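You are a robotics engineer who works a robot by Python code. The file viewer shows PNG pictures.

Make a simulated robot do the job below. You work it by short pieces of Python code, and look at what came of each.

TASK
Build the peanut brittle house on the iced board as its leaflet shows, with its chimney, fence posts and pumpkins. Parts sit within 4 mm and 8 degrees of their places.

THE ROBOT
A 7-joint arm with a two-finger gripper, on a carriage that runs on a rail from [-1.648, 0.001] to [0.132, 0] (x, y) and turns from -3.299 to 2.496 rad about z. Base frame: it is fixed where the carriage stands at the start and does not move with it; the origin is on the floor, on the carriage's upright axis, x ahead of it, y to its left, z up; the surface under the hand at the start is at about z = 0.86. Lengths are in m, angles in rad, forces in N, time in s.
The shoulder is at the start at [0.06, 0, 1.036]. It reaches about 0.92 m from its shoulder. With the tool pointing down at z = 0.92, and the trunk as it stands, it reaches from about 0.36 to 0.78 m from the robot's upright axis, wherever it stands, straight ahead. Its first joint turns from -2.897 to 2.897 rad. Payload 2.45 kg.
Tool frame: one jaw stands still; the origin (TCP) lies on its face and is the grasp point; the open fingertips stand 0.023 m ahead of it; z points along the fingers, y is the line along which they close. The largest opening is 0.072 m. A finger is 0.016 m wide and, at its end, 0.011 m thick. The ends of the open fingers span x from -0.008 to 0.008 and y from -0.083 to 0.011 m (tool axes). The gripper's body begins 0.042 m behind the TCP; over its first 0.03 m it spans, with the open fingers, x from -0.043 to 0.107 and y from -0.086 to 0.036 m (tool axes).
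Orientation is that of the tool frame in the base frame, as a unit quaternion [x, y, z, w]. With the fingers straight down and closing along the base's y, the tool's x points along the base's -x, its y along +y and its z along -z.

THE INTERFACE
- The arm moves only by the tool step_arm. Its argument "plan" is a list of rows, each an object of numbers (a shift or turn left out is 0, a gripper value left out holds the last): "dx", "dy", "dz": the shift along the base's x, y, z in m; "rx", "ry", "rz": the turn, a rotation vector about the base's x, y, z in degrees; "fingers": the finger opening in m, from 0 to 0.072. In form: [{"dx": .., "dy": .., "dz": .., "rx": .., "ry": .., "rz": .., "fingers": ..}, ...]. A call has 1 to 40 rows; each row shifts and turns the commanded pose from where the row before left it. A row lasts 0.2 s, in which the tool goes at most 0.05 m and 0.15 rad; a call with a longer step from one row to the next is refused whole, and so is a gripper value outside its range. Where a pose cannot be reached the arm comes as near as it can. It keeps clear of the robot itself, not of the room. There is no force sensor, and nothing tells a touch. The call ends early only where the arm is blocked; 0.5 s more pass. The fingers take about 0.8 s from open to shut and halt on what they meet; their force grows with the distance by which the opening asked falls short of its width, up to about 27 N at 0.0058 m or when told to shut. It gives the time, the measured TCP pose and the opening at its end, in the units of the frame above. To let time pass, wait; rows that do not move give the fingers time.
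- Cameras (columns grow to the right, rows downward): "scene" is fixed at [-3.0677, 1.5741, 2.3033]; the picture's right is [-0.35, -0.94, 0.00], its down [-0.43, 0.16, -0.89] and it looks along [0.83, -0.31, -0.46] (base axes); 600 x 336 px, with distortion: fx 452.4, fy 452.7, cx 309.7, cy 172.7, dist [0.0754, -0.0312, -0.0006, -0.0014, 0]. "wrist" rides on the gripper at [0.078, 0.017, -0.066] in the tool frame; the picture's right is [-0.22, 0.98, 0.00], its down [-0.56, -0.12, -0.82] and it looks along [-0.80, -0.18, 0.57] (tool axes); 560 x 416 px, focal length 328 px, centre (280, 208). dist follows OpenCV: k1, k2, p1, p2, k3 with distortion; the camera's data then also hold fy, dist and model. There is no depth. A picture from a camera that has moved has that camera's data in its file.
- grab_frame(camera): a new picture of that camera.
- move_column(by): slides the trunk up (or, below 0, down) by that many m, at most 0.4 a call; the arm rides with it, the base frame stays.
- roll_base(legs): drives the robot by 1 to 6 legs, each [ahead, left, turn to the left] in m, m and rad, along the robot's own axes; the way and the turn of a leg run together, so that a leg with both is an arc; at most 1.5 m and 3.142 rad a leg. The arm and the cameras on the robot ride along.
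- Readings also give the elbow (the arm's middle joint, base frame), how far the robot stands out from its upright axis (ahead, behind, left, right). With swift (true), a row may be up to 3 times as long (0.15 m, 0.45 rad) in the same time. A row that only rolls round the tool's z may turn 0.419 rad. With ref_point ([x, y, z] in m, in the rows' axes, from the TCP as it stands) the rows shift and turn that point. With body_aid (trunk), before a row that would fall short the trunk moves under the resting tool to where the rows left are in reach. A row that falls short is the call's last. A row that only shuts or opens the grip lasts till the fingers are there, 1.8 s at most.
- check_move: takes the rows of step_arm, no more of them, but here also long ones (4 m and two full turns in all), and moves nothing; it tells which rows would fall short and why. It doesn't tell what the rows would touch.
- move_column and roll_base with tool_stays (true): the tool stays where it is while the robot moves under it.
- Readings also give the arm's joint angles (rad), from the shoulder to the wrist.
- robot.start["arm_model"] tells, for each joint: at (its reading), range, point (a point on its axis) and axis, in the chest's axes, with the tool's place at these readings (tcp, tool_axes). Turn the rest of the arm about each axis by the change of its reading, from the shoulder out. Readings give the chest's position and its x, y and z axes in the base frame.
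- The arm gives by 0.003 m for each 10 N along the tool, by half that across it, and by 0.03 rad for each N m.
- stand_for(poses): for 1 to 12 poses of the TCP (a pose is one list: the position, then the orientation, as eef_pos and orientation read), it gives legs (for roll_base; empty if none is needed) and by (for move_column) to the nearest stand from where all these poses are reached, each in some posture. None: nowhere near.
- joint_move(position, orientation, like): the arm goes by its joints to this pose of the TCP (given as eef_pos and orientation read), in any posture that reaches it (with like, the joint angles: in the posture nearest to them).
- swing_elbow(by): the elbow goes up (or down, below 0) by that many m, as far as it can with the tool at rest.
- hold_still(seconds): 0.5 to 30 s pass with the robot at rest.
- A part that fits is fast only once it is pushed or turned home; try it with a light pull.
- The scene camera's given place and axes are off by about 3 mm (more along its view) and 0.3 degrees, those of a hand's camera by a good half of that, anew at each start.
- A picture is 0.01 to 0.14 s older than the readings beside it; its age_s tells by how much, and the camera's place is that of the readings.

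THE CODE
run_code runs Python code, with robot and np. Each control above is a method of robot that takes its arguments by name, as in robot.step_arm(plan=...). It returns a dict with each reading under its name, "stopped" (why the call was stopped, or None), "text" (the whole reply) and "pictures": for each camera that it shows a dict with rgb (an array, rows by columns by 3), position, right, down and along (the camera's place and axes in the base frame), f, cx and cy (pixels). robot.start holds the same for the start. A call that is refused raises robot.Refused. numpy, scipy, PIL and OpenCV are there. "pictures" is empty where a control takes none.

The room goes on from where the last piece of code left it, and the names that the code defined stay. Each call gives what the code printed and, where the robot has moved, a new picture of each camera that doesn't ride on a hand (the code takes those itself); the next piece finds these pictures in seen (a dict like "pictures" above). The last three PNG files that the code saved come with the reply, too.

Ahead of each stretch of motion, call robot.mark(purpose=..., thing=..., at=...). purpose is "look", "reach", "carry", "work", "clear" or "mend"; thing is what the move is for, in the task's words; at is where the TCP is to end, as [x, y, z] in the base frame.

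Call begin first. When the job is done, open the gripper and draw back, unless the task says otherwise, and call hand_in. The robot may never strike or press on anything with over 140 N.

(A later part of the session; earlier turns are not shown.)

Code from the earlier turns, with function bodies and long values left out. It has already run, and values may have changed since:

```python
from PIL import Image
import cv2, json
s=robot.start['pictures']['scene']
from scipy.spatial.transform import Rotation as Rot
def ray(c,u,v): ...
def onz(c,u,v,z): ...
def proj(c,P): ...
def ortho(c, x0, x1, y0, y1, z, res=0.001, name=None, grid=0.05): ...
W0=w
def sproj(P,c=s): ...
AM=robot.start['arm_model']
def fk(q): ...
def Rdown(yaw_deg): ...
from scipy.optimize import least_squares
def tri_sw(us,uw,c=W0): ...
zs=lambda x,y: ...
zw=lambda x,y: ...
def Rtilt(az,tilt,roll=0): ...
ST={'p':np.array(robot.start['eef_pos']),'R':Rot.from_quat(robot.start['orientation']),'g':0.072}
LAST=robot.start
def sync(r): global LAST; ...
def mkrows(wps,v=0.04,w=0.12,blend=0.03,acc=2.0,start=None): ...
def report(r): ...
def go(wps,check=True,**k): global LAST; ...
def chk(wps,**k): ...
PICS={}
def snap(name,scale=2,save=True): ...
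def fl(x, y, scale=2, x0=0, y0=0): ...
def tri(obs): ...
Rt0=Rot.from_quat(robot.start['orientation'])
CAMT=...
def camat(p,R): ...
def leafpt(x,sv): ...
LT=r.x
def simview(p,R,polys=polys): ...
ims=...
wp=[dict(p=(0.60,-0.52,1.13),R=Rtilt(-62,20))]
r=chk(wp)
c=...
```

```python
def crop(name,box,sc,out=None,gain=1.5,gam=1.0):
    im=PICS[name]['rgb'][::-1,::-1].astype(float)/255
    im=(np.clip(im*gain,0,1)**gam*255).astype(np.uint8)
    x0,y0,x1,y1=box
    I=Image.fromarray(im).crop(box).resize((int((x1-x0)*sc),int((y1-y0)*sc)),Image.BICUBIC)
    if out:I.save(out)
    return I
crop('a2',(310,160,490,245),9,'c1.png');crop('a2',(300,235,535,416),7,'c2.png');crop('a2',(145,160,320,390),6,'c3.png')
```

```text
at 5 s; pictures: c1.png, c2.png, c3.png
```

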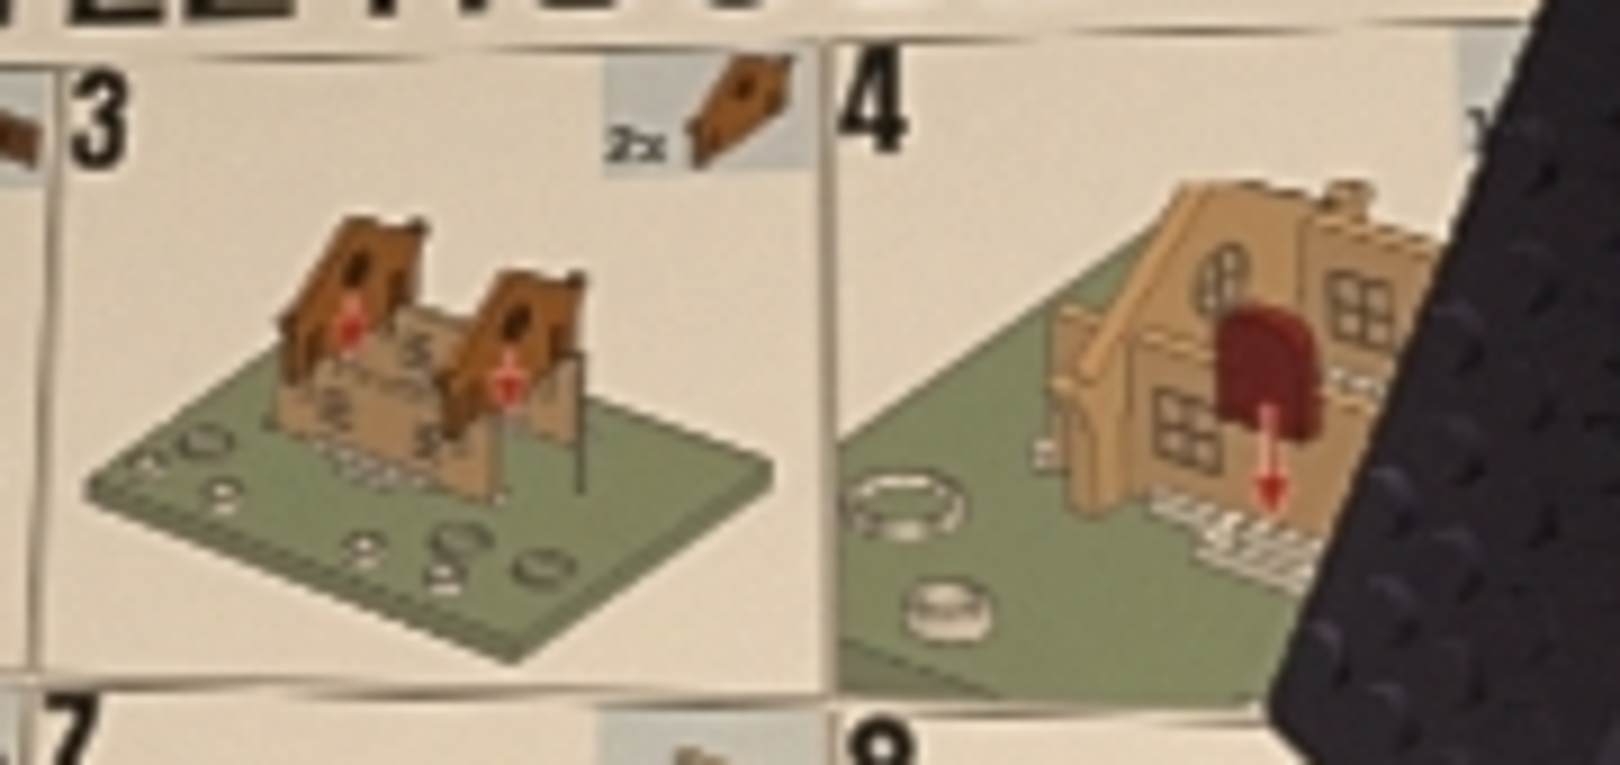

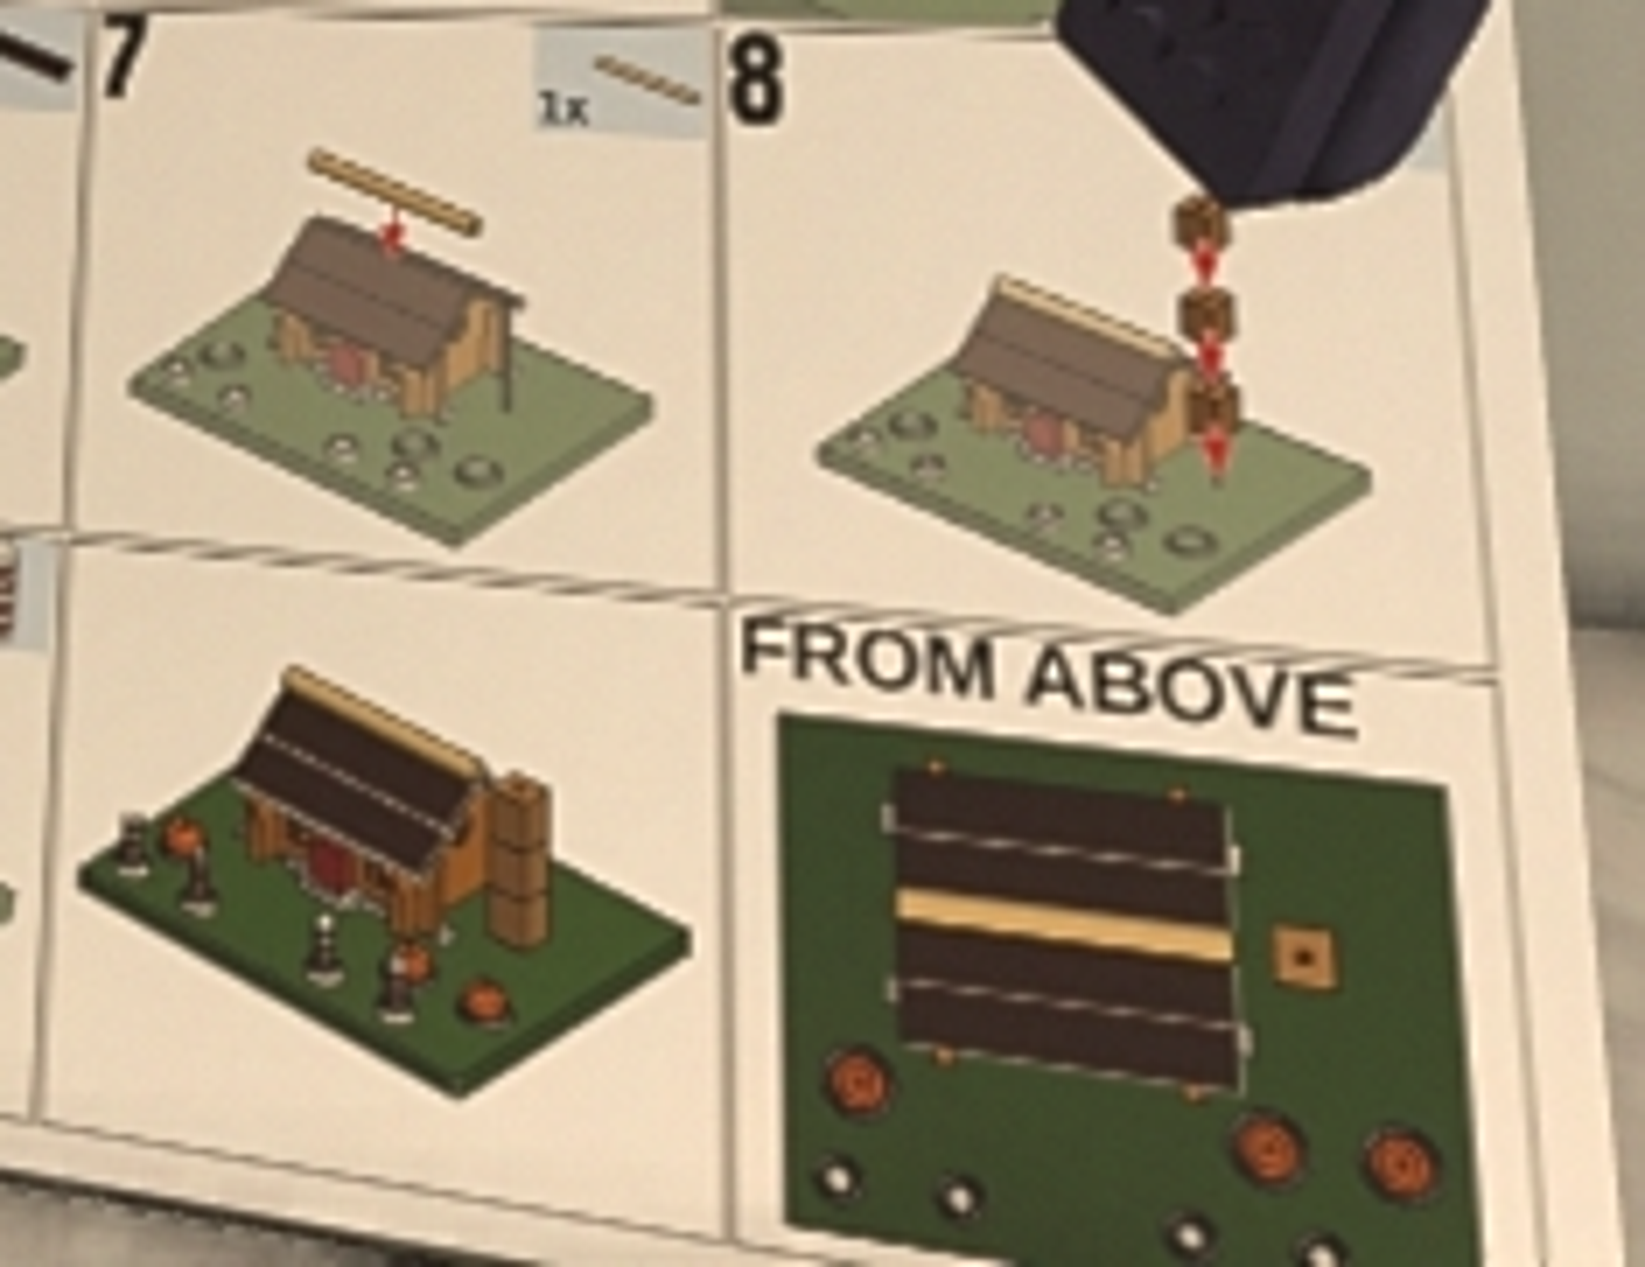

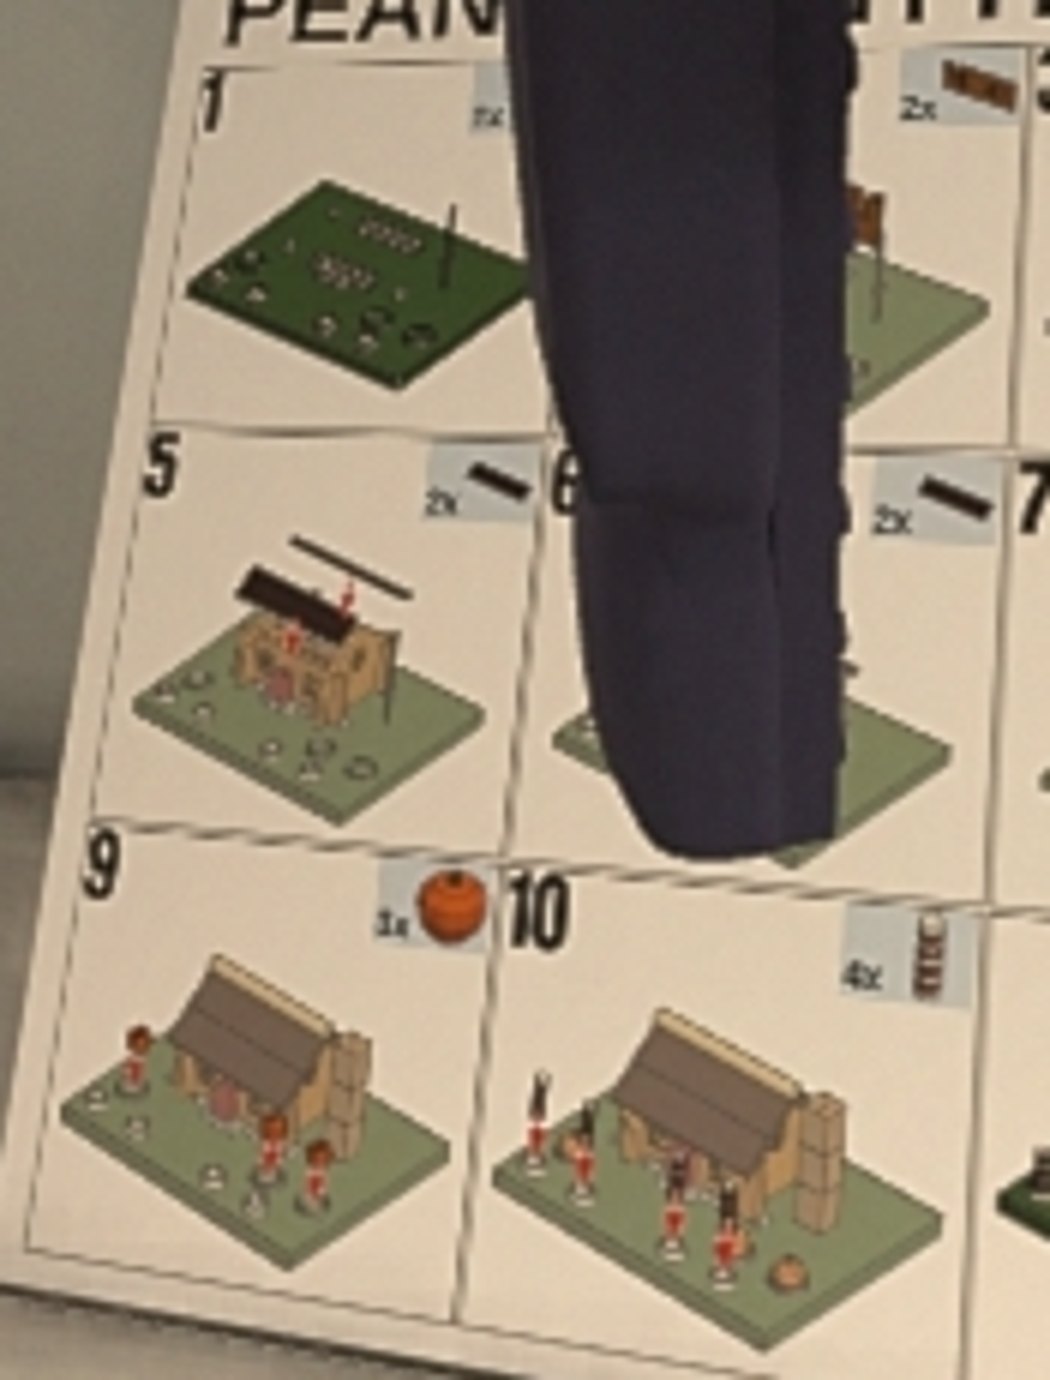

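```python
ims=[simview((0.52,-0.44,1.15),Rtilt(-30,-5)),simview((0.58,-0.37,1.10),Rtilt(5,0)),simview((0.55,-0.36,1.10),Rtilt(3,-5)),simview((0.62,-0.45,1.08),Rtilt(-35,0)),simview((0.62,-0.40,1.1),Rtilt(0,-10)),simview((0.55,-0.42,1.08),Rtilt(-25,-10))]
Image.fromarray(np.vstack([np.hstack(ims[:3]),np.hstack(ims[3:])])).save('sim.png')
```

```text
at 5 s; pictures: sim.png
```

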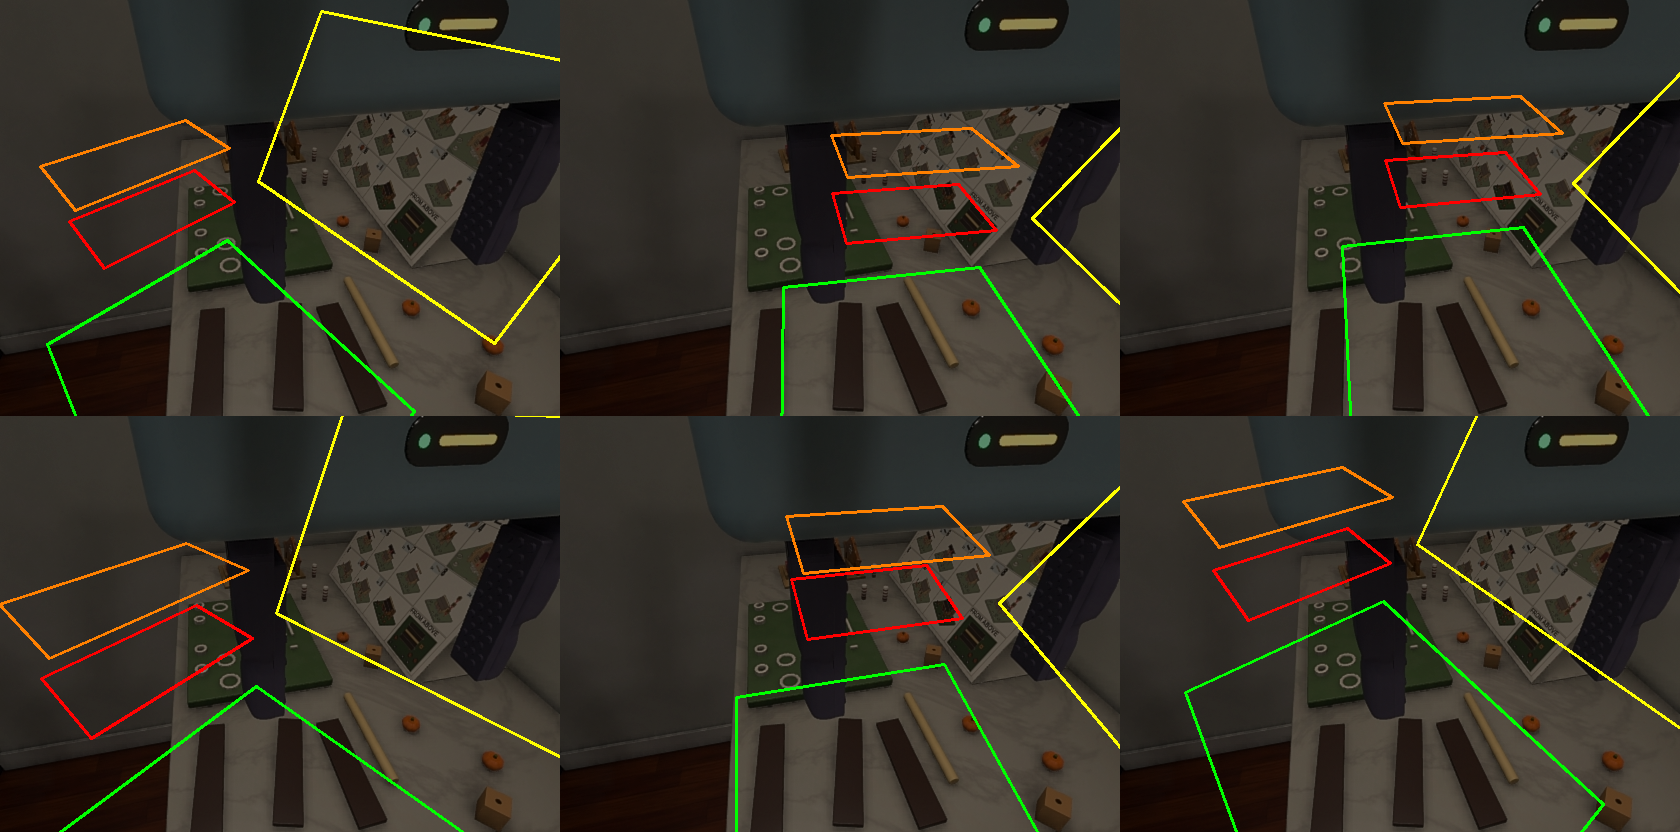

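```python
wp=[dict(p=(0.56,-0.43,1.08),R=Rtilt(-33,-2))]
r=chk(wp)
if 'every row' in r['text']:
    robot.mark(purpose='look',thing='walls in the rack and slots in the iced board',at=[0.56,-0.43,1.08])
    go(wp);c=snap('a3',3)
```

```text
8 rows
every row is in reach
t 6.6 pos [0.5593, -0.4284, 1.0805] err mm [-0.7  1.6  0.5] deg [-0.2   0.09  0.34] gap 0.072 q [0.873, 0.595, 0.03, 1.367, -0.443, 1.435, -0.677] chest z 1.0365 stopped None
at 7 s; pictures: scene, a3.png
```

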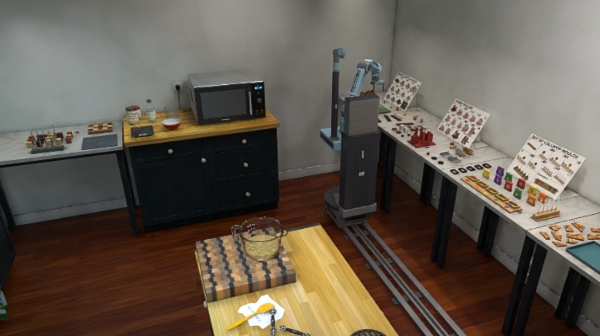

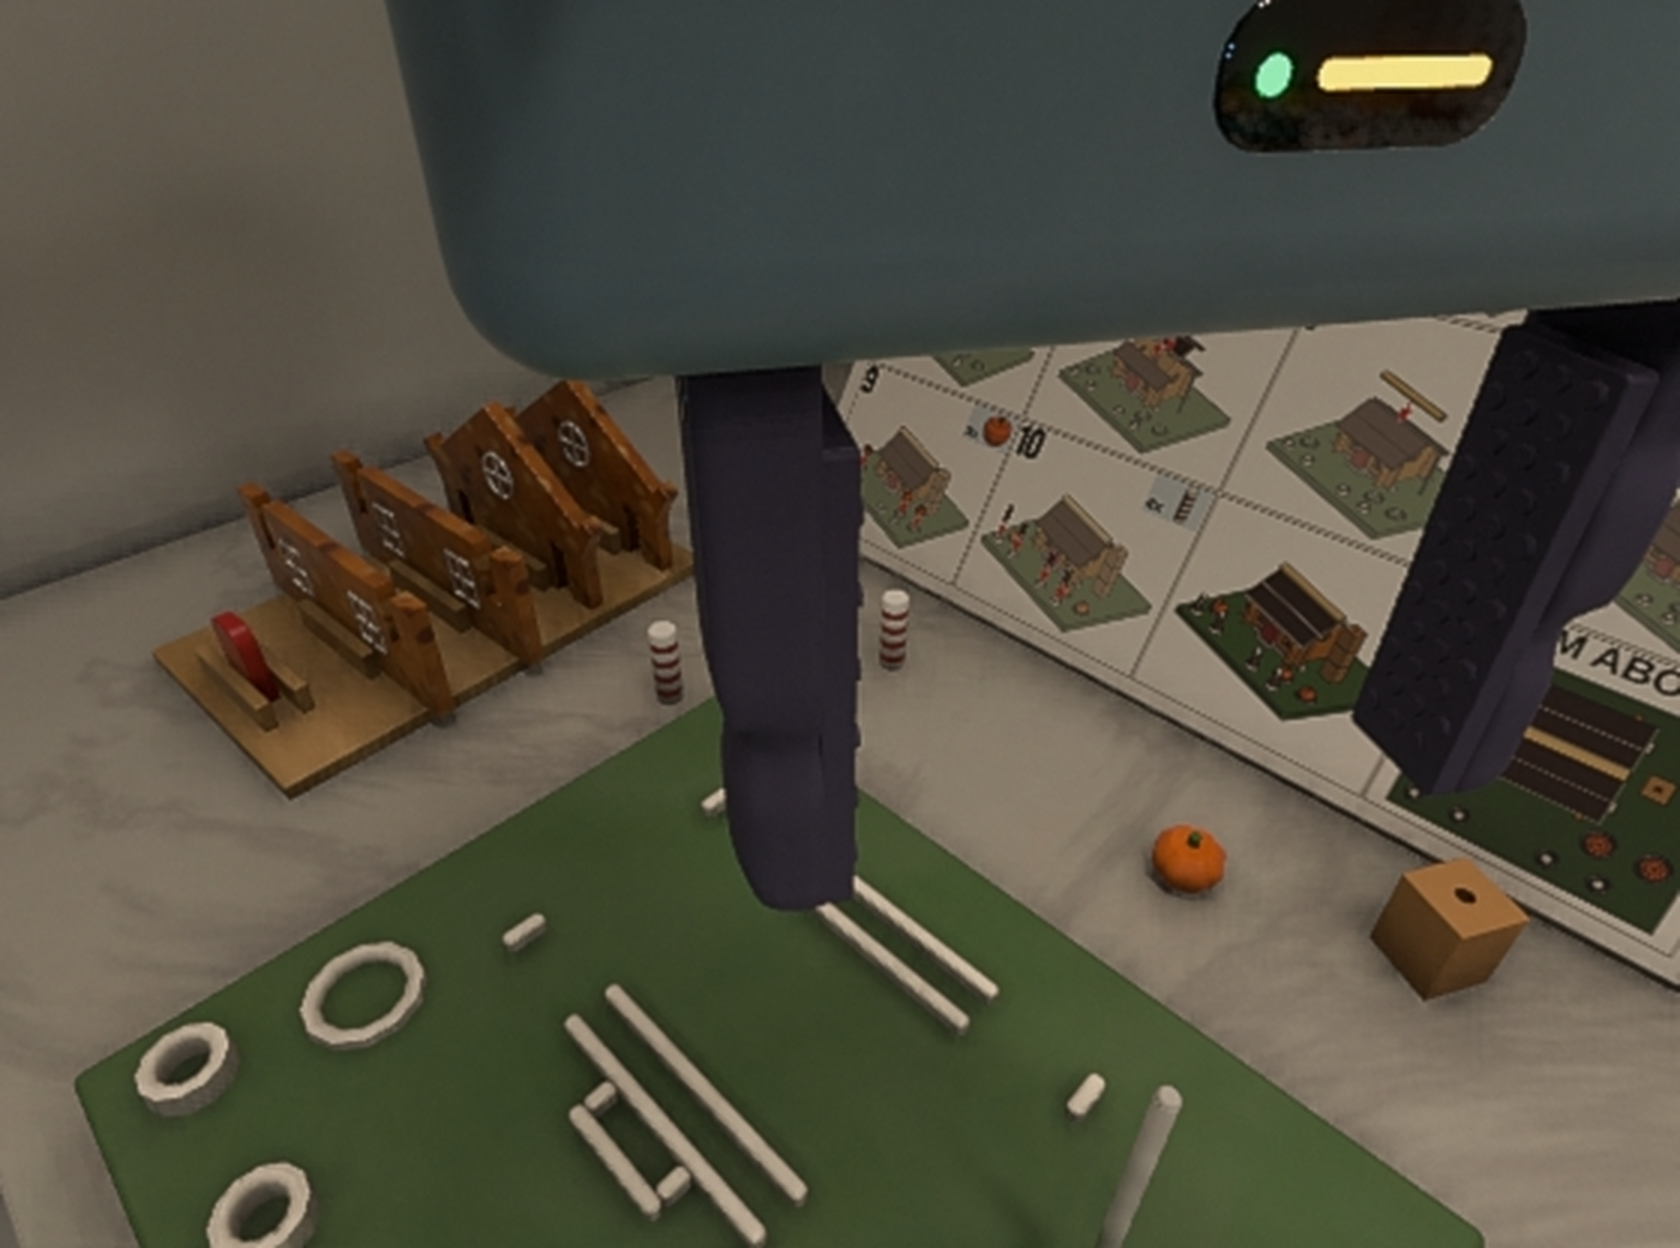

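```python
crop('a3',(40,110,240,275),8,'c1.png',gain=2.0)
_=ortho(PICS['a3'],0.48,0.8,-0.60,-0.30,0.88,0.00025,'o1.png',0.02)
_=ortho(PICS['a3'],0.68,1.04,-0.72,-0.36,0.866,0.0003,'o2.png',0.02)
```

```text
at 7 s; pictures: c1.png, o1.png, o2.png
```

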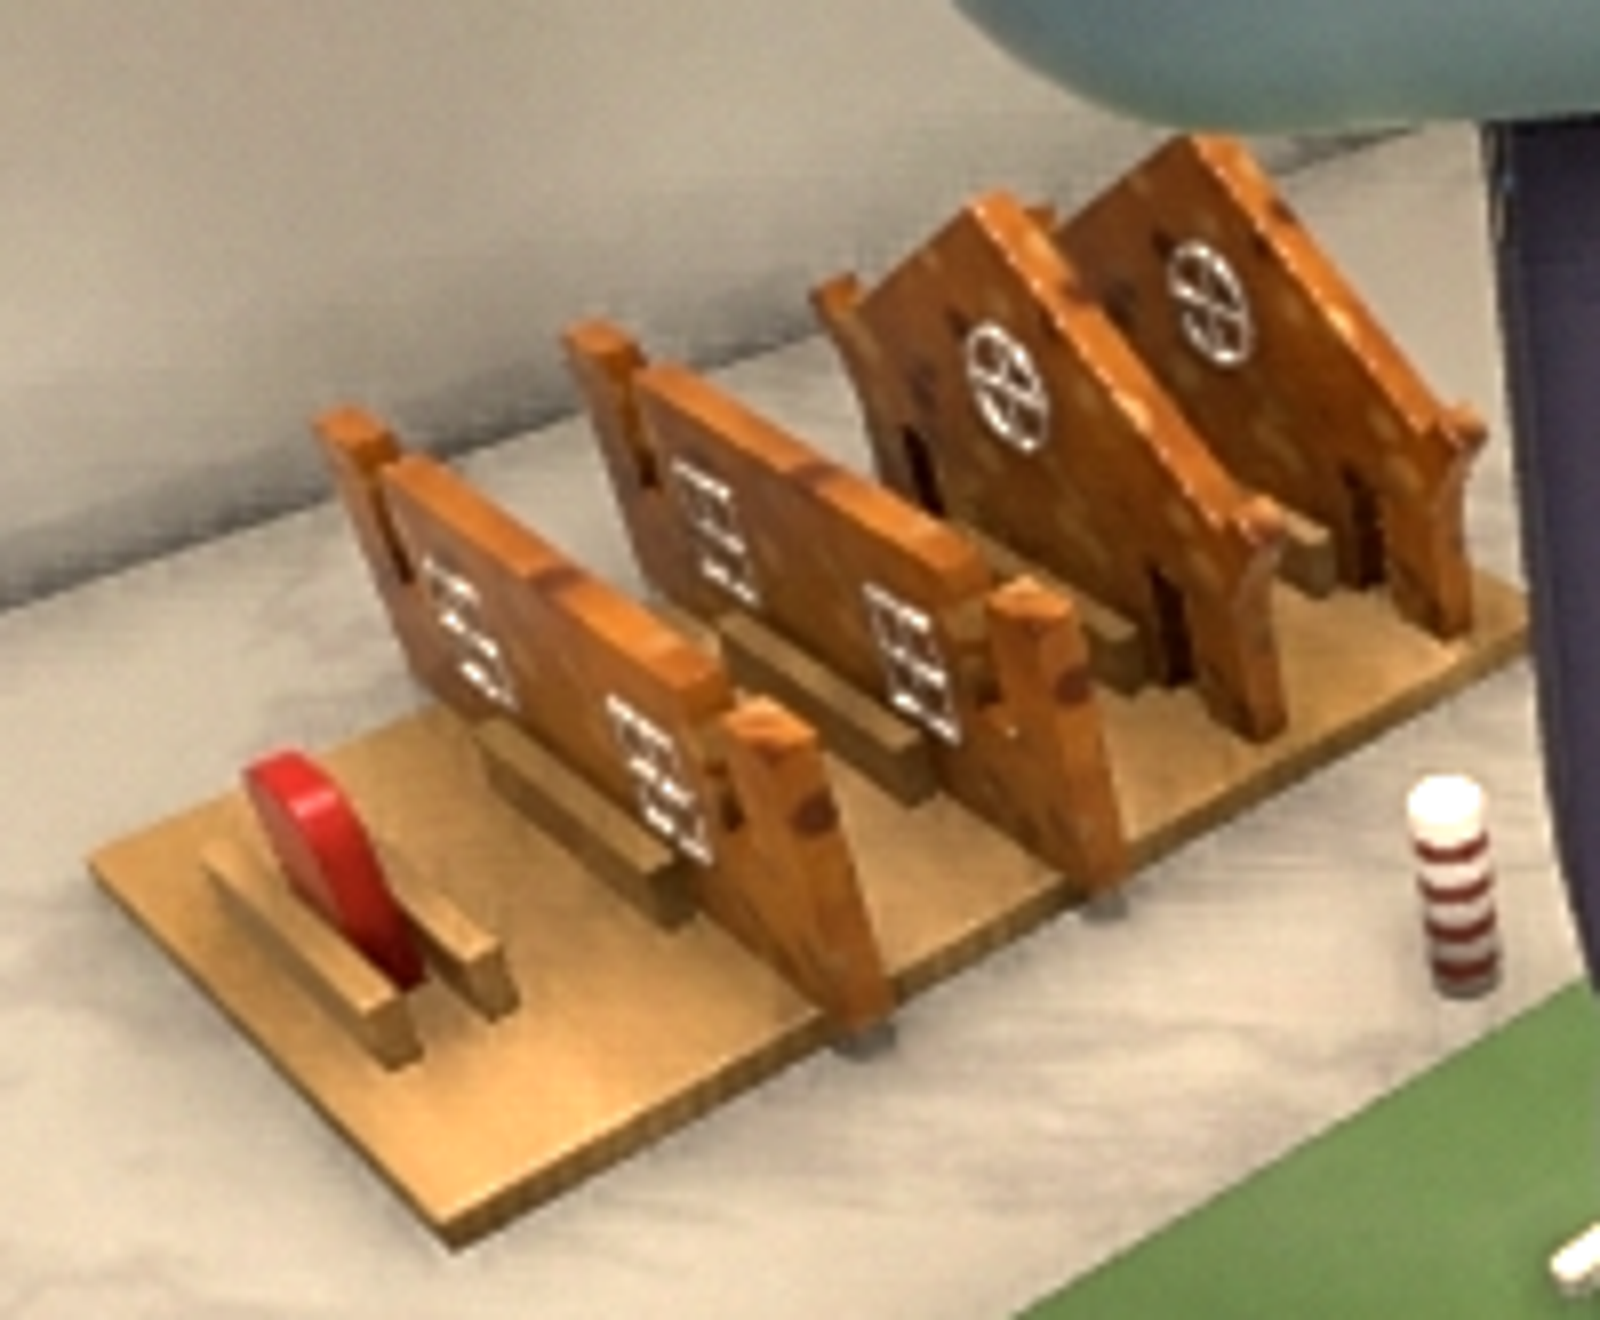

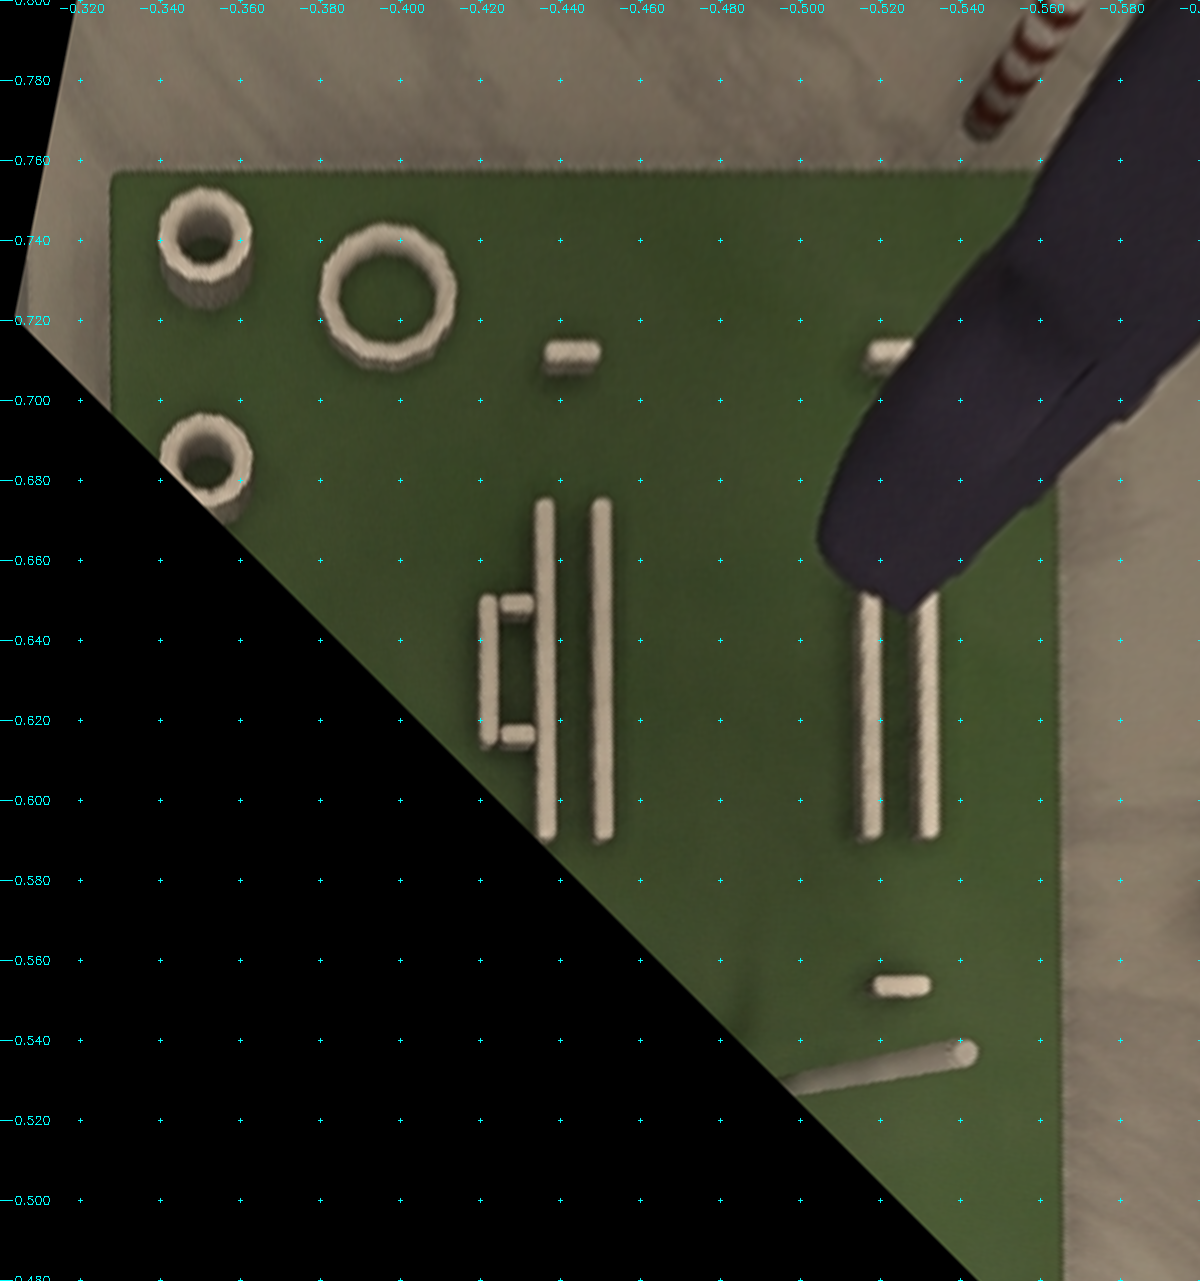

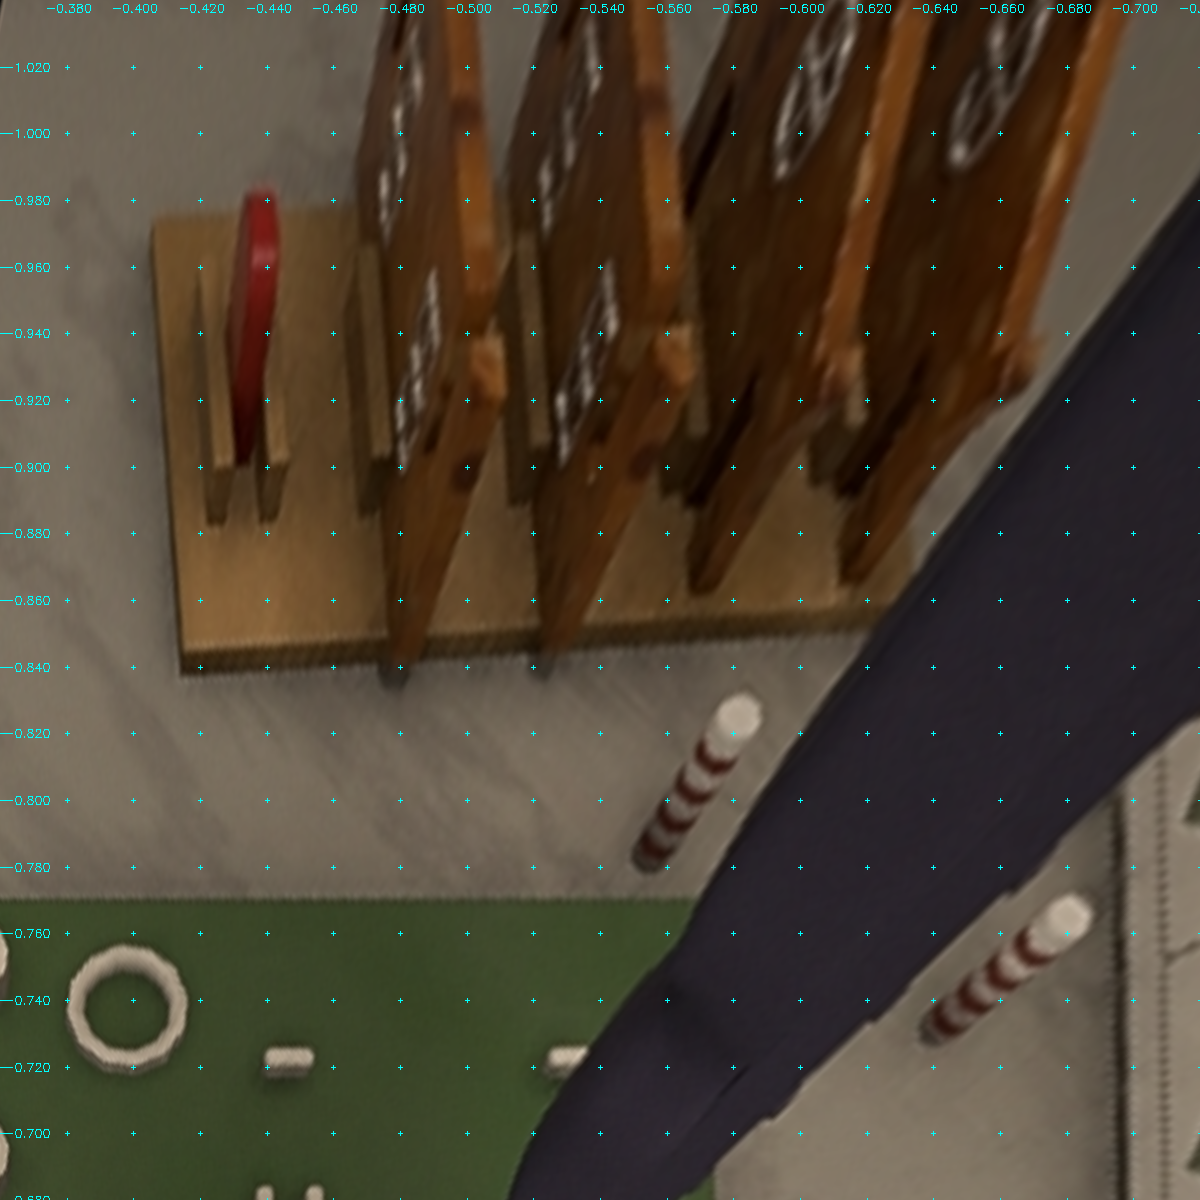

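```python
import time
def sray(u,v,c=s):
    K=np.array([[c['f'],0,c['cx']],[0,c['fy'],c['cy']],[0,0,1]])
    x,y=cv2.undistortPoints(np.array([[[u,v]]],float),K,np.array(c['dist'])).ravel()
    d=c['along']+x*c['right']+y*c['down'];return d/np.linalg.norm(d)
def son(u,v,ax,val):
    d=sray(u,v);return s['position']+d*(val-s['position'][ax])/d[ax]
for n,uv in [('shelf rear-left top',(324+0.0,148.0)),('zoom',zs(115,1175)),('zoomb',zs(115,1275)),('front-left',(325.6,133.5))]:
    print(n,[son(*uv,1,y) for y in (0.15,0.218)])
def Rup(az,tilt,roll=0):
    # tool tilted outward toward azimuth az, camera on top (outer side)
    return Rtilt(az,tilt)*Rot.from_euler('z',180+roll,degrees=True)
print(Rup(0,60).as_matrix())
for P,az,t in [((0.832,-0.648,0.902),-43,66),((0.832,-0.648,0.902),-43,72),((0.832,-0.648,0.902),-43,78),((0.832,-0.648,0.902),-30,75),((0.845,-0.616,0.935),-22,70),((0.845,-0.616,0.935),-25,65),((0.845,-0.616,0.935),-30,65),((0.845,-0.572,0.935),-8,70),((0.845,-0.572,0.935),-12,65),((0.845,-0.572,0.935),-16,60),((0.85,-0.53,0.935),3.7,55)]:
    R=Rup(az,t);wr=np.array(P)-0.1816*R.apply([0,0,1])
    print(P,az,t,'wrist r %.3f z %.3f'%(np.hypot(wr[0]-0.132,wr[1]),wr[2]),robot.stand_for(poses=[list(P)+list(R.as_quat())])['text'].replace('\n',' '))
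Image.fromarray(s['rgb']).crop((300,40,430,250)).resize((780,1260),Image.BICUBIC).save('s1.png')
```

```text
shelf rear-left top [array([0.3661, 0.15  , 0.6446]), array([0.2022, 0.218 , 0.7238])]
zoom [array([0.0422, 0.15  , 0.7853]), array([-0.1063,  0.218 ,  0.8578])]
zoomb [array([0.0367, 0.15  , 0.712 ]), array([-0.1115,  0.218 ,  0.788 ])]
front-left [array([0.3349, 0.15  , 0.7965]), array([0.1724, 0.218 , 0.8684])]
[[ 0.5    0.     0.866]
 [ 0.    -1.     0.   ]
 [ 0.866  0.    -0.5  ]]
(0.832, -0.648, 0.902) -43 66 wrist r 0.788 z 0.976 legs: None by: None
(0.832, -0.648, 0.902) -43 72 wrist r 0.781 z 0.958 legs: None by: None
(0.832, -0.648, 0.902) -43 78 wrist r 0.776 z 0.940 legs: None by: None
(0.832, -0.648, 0.902) -30 75 wrist r 0.784 z 0.949 legs: None by: None
(0.845, -0.616, 0.935) -22 70 wrist r 0.783 z 0.997 legs: None by: None
(0.845, -0.616, 0.935) -25 65 wrist r 0.785 z 1.012 legs: None by: None
(0.845, -0.616, 0.935) -30 65 wrist r 0.781 z 1.012 legs: None by: None
(0.845, -0.572, 0.935) -8 70 wrist r 0.772 z 0.997 legs: None by: None
(0.845, -0.572, 0.935) -12 65 wrist r 0.771 z 1.012 legs: None by: None
(0.845, -0.572, 0.935) -16 60 wrist r 0.771 z 1.026 legs: None by: None
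(0.85, -0.53, 0.935) 3.7 55 wrist r 0.785 z 1.039 legs: None by: None
at 7 s; pictures: scene, s1.png
```

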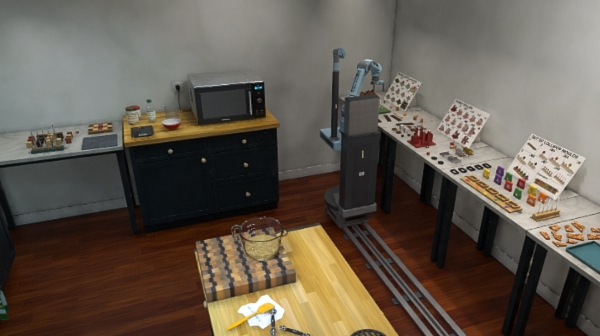

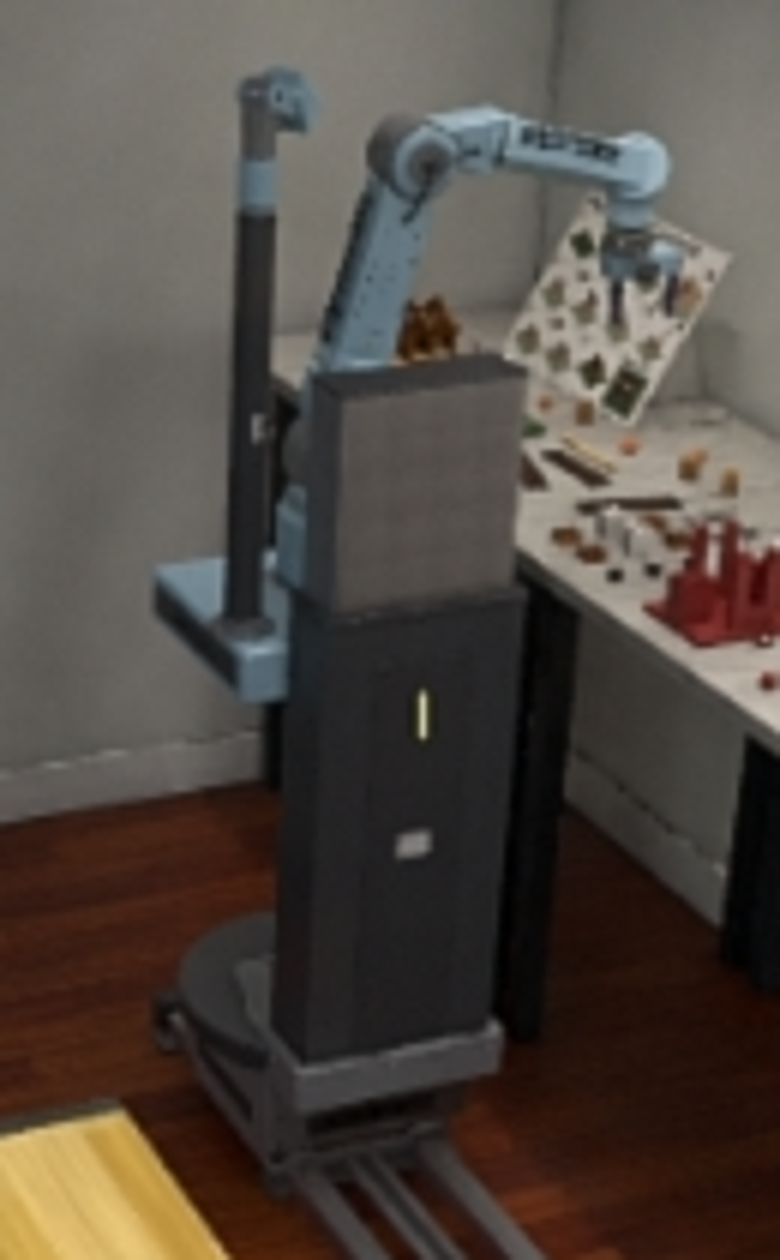

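```python
def rowto(p,R,S=None):
    S=S or ST
    d=np.array(p)-S['p'];rv=(R*S['R'].inv()).as_rotvec(degrees=True)
    return dict(dx=float(d[0]),dy=float(d[1]),dz=float(d[2]),rx=float(rv[0]),ry=float(rv[1]),rz=float(rv[2]))
sh=np.array([0.188,0,1.0365])
for az,tl,fn in [(-45,65,Rtilt),(-45,0,Rtilt)]:
  for L in (0.70,0.71,0.72,0.725,0.73,0.734,0.74):
    R=fn(az,tl);wr=sh+np.array([np.cos(np.radians(-45))*L,np.sin(np.radians(-45))*L,0]);p=wr+0.1816*R.apply([0,0,1])
    r=robot.check_move(plan=[rowto(p,R)]);print(az,tl,L,r['text'].replace('\n',' | '))
print(r.keys())
```

```text
-45 65 0.7 every row is in reach
-45 65 0.71 every row is in reach
-45 65 0.72 every row is in reach
-45 65 0.725 every row is in reach
-45 65 0.73 every row is in reach
-45 65 0.734 every row is in reach
-45 65 0.74 would fall short: row 1 (row 1: the arm is stretched; short by 0.008 m and 0.017 rad; no clear posture reaches the last pose from here; with body_aid the robot looks for a place from which the rows are in reach)
-45 0 0.7 every row is in reach
-45 0 0.71 every row is in reach
-45 0 0.72 every row is in reach
-45 0 0.725 every row is in reach
-45 0 0.73 every row is in reach
-45 0 0.734 every row is in reach
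-45 0 0.74 would fall short: row 1 (row 1: the arm is stretched; short by 0.007 m and 0.0 rad; no clear posture reaches the last pose from here; it does with the tool turned by [0.0, -0.524, 0.0] rad about the base axes; with body_aid the robot looks for a place from which the rows are in reach)
dict_keys(['stopped', 'text', 'would fall short', 'pictures'])
at 7 s; pictures: scene
```

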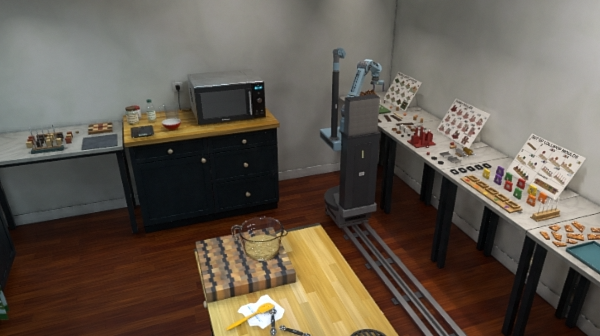

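```python
QL=np.array(AM['range'])
def chestT(x=0.132,hd=-0.76,z=1.0365): return np.array([x,0,z]),Rot.from_euler('z',hd).as_matrix()
def fkb(q,C):
    p,R,pts=fk(q);return C[0]+C[1]@p,C[1]@R,[C[0]+C[1]@x for x in pts]
def ik(p,R,q0,C,wq=0.003,wel=0.02):
    Rm=R.as_matrix()
    def f(q):
        pp,RR,_=fkb(q,C)
        return np.r_[(pp-p)*5,Rot.from_matrix(RR@Rm.T).as_rotvec(),wq*(q-q0),wel*q[2]]
    r=least_squares(f,np.clip(q0,QL[:,0]+1e-3,QL[:,1]-1e-3),bounds=(QL[:,0],QL[:,1]))
    return r.x,np.linalg.norm(r.fun[:3])/5,np.linalg.norm(r.fun[3:6])
print('fk check',fkb(LAST['joint angles'],chestT(0.1282,-0.001))[0],LAST['eef_pos'])
C=chestT()
tests=[('P1',(0.777,-0.555,0.91),Rup(-40,28)),('P2',(0.735,-0.595,0.91),Rup(-30,28)),('P3',(0.72,-0.64,0.91),Rup(-35,36)),('P4',(0.825,-0.648,0.905),Rup(-35,64)),
 ('wall1',(0.874,-0.48,0.934),Rup(3.7,46)),('wall1 place',(0.602,-0.4475,0.94),Rup(0,46)),('wall2',(0.854,-0.527,0.934),Rup(3.7,54)),('gable1',(0.845,-0.572,0.935),Rup(-8,62)),('gable2',(0.845,-0.616,0.935),Rup(-25,63)),
 ('station',(0.76,-0.37,0.93),Rup(0,62)),('station top',(0.81,-0.37,0.955),Rup(0,0)),('back wall',(0.633,-0.529,0.935),Rup(0,0)),('post park',(0.434,-0.34,0.91),Rup(-40,28)),('P4 park',(0.434,-0.34,0.905),Rup(-45,64))]
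for n,p,R in tests:
    out=[]
    for q0 in ([0,1.1,0,0.6,-0.3,1.0,2.3],[0,1.1,0,0.6,-2.6,-1.0,0.0],[0,1.1,0,0.6,2.6,-1.0,0.0]):
        q,e,a=ik(np.array(p),R,np.array(q0,float),C);out.append('%s %.1f %.2f'%(q.round(2),e*1000,a))
    print(n,'\n   '+'\n   '.join(out))
for n,uv in [('P4 base',(345,1205)),('P4 top',(326,1131))]:
    print(n,onz(PICS['a2'],*fl(*uv,3),0.866 if 'base' in n else 0.906))
print('P4 top',tri([('a2',fl(326,1131,3)),('a1',fl(629,298)),('w0',zw(517,569))]))
print('P3 top',tri([('a2',fl(607,1216,3)),('a3',fl(895,600,3)),('a1',fl(651,344))]))
print('gable2 hook',tri([('a2',fl(232,1172,3)),('a3',fl(1462,422,8,40,110))]))
print('gable2 window',tri([('a2',fl(52,1160,3)),('a3',fl(1210,303,8,40,110))]))
```

```text
fk check [ 0.5586 -0.4303  1.0816] [0.5593, -0.4284, 1.0805]
P1 
   [-0.05  1.18 -0.    0.76 -0.2   0.82  2.91] 0.0 0.00
   [-0.07  1.18 -0.04  0.77 -2.86 -0.82  0.17] 0.0 0.00
   [ 0.08  1.21  0.4   0.77  2.86 -0.86  0.44] 0.0 0.00
P2 
   [ 0.05  1.18  0.    0.77 -0.03  0.85  2.52] 0.0 0.00
   [ 0.05  1.18 -0.    0.77 -2.72 -0.85 -0.19] 0.0 0.00
   [ 0.23  1.23  0.56  0.77  2.86 -0.89  0.14] 0.0 0.00
P3 
   [0.11 1.2  0.01 0.77 0.09 0.67 2.53] 0.0 0.00
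   [ 0.11  1.2  -0.    0.77 -2.69 -0.67 -0.27] 0.0 0.00
   [ 0.27  1.24  0.51  0.77  2.86 -0.69  0.09] 0.0 0.00
P4 
   [0.03 1.45 0.04 0.44 0.7  0.24 2.22] 0.0 0.00
   [ 0.03  1.45  0.02  0.44 -2.29 -0.24 -0.82] 0.0 0.00
   [ 0.12  1.47  0.53  0.44  2.86 -0.2  -0.19] 0.1 0.00
wall1 
   [-0.09  1.29  0.02  0.56  0.48  0.92  1.78] 0.0 0.00
   [-0.09  1.29  0.02  0.56 -2.17 -0.91 -0.89] 0.0 0.00
   [ 0.12  1.4   1.01  0.56  2.86 -0.88 -0.49] 0.1 0.00
wall1 place 
   [0.19 0.71 0.01 1.85 1.35 0.72 0.67] 0.0 0.00
   [ 0.18  0.71 -0.    1.86 -1.42 -0.72 -2.1 ] 0.0 0.00
   [ 0.8   0.96  0.94  1.86  2.86 -0.15 -0.73] 0.0 0.00
wall2 
   [-0.    1.34  0.03  0.5   0.68  0.93  1.57] 0.0 0.00
   [-0.01  1.34  0.02  0.5  -1.96 -0.93 -1.08] 0.0 0.00
   [ 0.2   1.48  1.19  0.5   2.86 -0.85 -0.68] 0.1 0.00
gable1 
   [0.03 1.33 0.03 0.59 1.   0.69 1.48] 0.0 0.00
   [ 0.03  1.33  0.02  0.6  -1.77 -0.69 -1.31] 0.0 0.00
   [ 0.26  1.48  1.13  0.6   2.86 -0.53 -0.71] 0.1 0.00
gable2 
   [0.02 1.39 0.03 0.47 0.83 0.41 1.95] 0.0 0.00
   [ 0.01  1.39  0.02  0.47 -2.09 -0.41 -0.99] 0.0 0.00
   [ 0.16  1.45  0.8   0.47  2.86 -0.34 -0.41] 0.1 0.00
station 
   [-0.12  0.86 -0.02  1.72  1.93  0.83  0.32] 0.0 0.00
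   [ 0.55  1.22  1.1   1.72 -2.86  0.25 -1.54] 0.0 0.00
   [-0.08  0.86  0.03  1.72  1.93  0.79  0.3 ] 0.0 0.00
station top 
   [-0.28  1.17 -0.    0.58 -0.5   1.66  2.16] 0.0 0.00
   [-0.28  1.17  0.    0.59 -2.64 -1.66  0.02] 0.0 0.00
   [-0.08  1.26  0.89  0.59  2.86 -1.8   0.33] 0.1 0.00
back wall 
   [ 0.06  0.99  0.    1.04 -0.37  1.31  1.96] 0.0 0.00
   [ 0.06  0.99  0.    1.04 -2.78 -1.31 -0.45] 0.0 0.00
   [ 0.37  1.1   0.75  1.04  2.86 -1.47 -0.03] 0.0 0.00
post park 
   [ 0.03  0.47 -0.13  2.5   2.57  0.39  0.19] 0.0 0.00
   [ 0.03  0.47 -0.13  2.5  -0.37 -0.39 -2.75] 0.0 0.00
   [ 0.33  0.47  0.23  2.5   0.1  -0.35  3.  ] 0.0 0.00
P4 park 
   [ 0.71  0.85  0.64  2.57  0.4  -1.35  3.  ] 48.0 0.09
   [ 1.25  1.47  1.5   2.57 -2.86  1.41 -2.04] 35.2 0.26
   [ 0.12  0.73 -0.06  2.57  2.54  1.41 -0.37] 48.0 0.09
P4 base [ 0.8571 -0.6562  0.866 ]
P4 top [ 0.8506 -0.6511  0.906 ]
P4 top (array([ 0.865 , -0.6627,  0.8928]), array([-0. ,  0. ,  0.2,  0.5, -0.1, -0.6]))
P3 top (array([ 0.7391, -0.6516,  0.8918]), array([ 0.5, -0.3, -0.7, -0. , -0.3,  0.4]))
gable2 hook (array([ 0.872 , -0.629 ,  0.9047]), array([ 1. , -0.1, -1.7, -0. ]))
gable2 window (array([ 0.9323, -0.6131,  0.9132]), array([ 0.6,  0. , -1. , -0.1]))
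at 7 s; pictures: none, as the robot has not moved
```

```python
for n,a,b,c0 in [('ring far',(440,382),(362,994),(672,None)),('socket1',(398,379),(185,1062),None),('socket2',(399,406),(260,1205),None),('stop',(588,461),(1086,1092),None),('pumpA stem',(687,435),(1196,838),None),('block hole',(747,467),(1465,895),None),('board corner',(376,377),(76,1083),None),('rack corner',(448,345),(290,798),None),('bead end',(585,436),(993,991),None),('P3top',(651,344),(895,600),None)]:
    print(n,*tri([('a1',fl(*a)),('a3',fl(*b,3))]))
crop('a1',(170,110,400,300),7,'c1.png',gain=1.8)
crop('a2',(0,330,230,416),7,'c2.png',gain=2.0)
```

```text
ring far [ 0.7282 -0.3969  0.8772] [ 1.6 -0.5 -0.4  0.4]
socket1 [ 0.7386 -0.3519  0.8818] [ 1.5 -0.2 -0.4  0.2]
socket2 [ 0.6854 -0.3523  0.8809] [ 1.3 -0.1 -0.3  0.2]
stop [ 0.5539 -0.5253  0.8809] [ 0.1 -0.1 -0.   0.1]
pumpA stem [ 0.5789 -0.6351  0.8764] [-0.3  0.4  0.1 -0.2]
block hole [ 0.5019 -0.6597  0.8926] [-0.2  0.3  0.1 -0.2]
board corner [ 0.7584 -0.3276  0.8761] [ 1.2  0.  -0.3  0.1]
rack corner [ 0.8488 -0.416   0.8571] [ 0.5 -0.2 -0.2  0.2]
bead end [ 0.5914 -0.5318  0.8813] [ 0.2 -0.2 -0.1  0.1]
P3top [ 0.7407 -0.6519  0.8905] [-0.2  0.3  0.  -0.2]
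at 7 s; pictures: c1.png, c2.png
```

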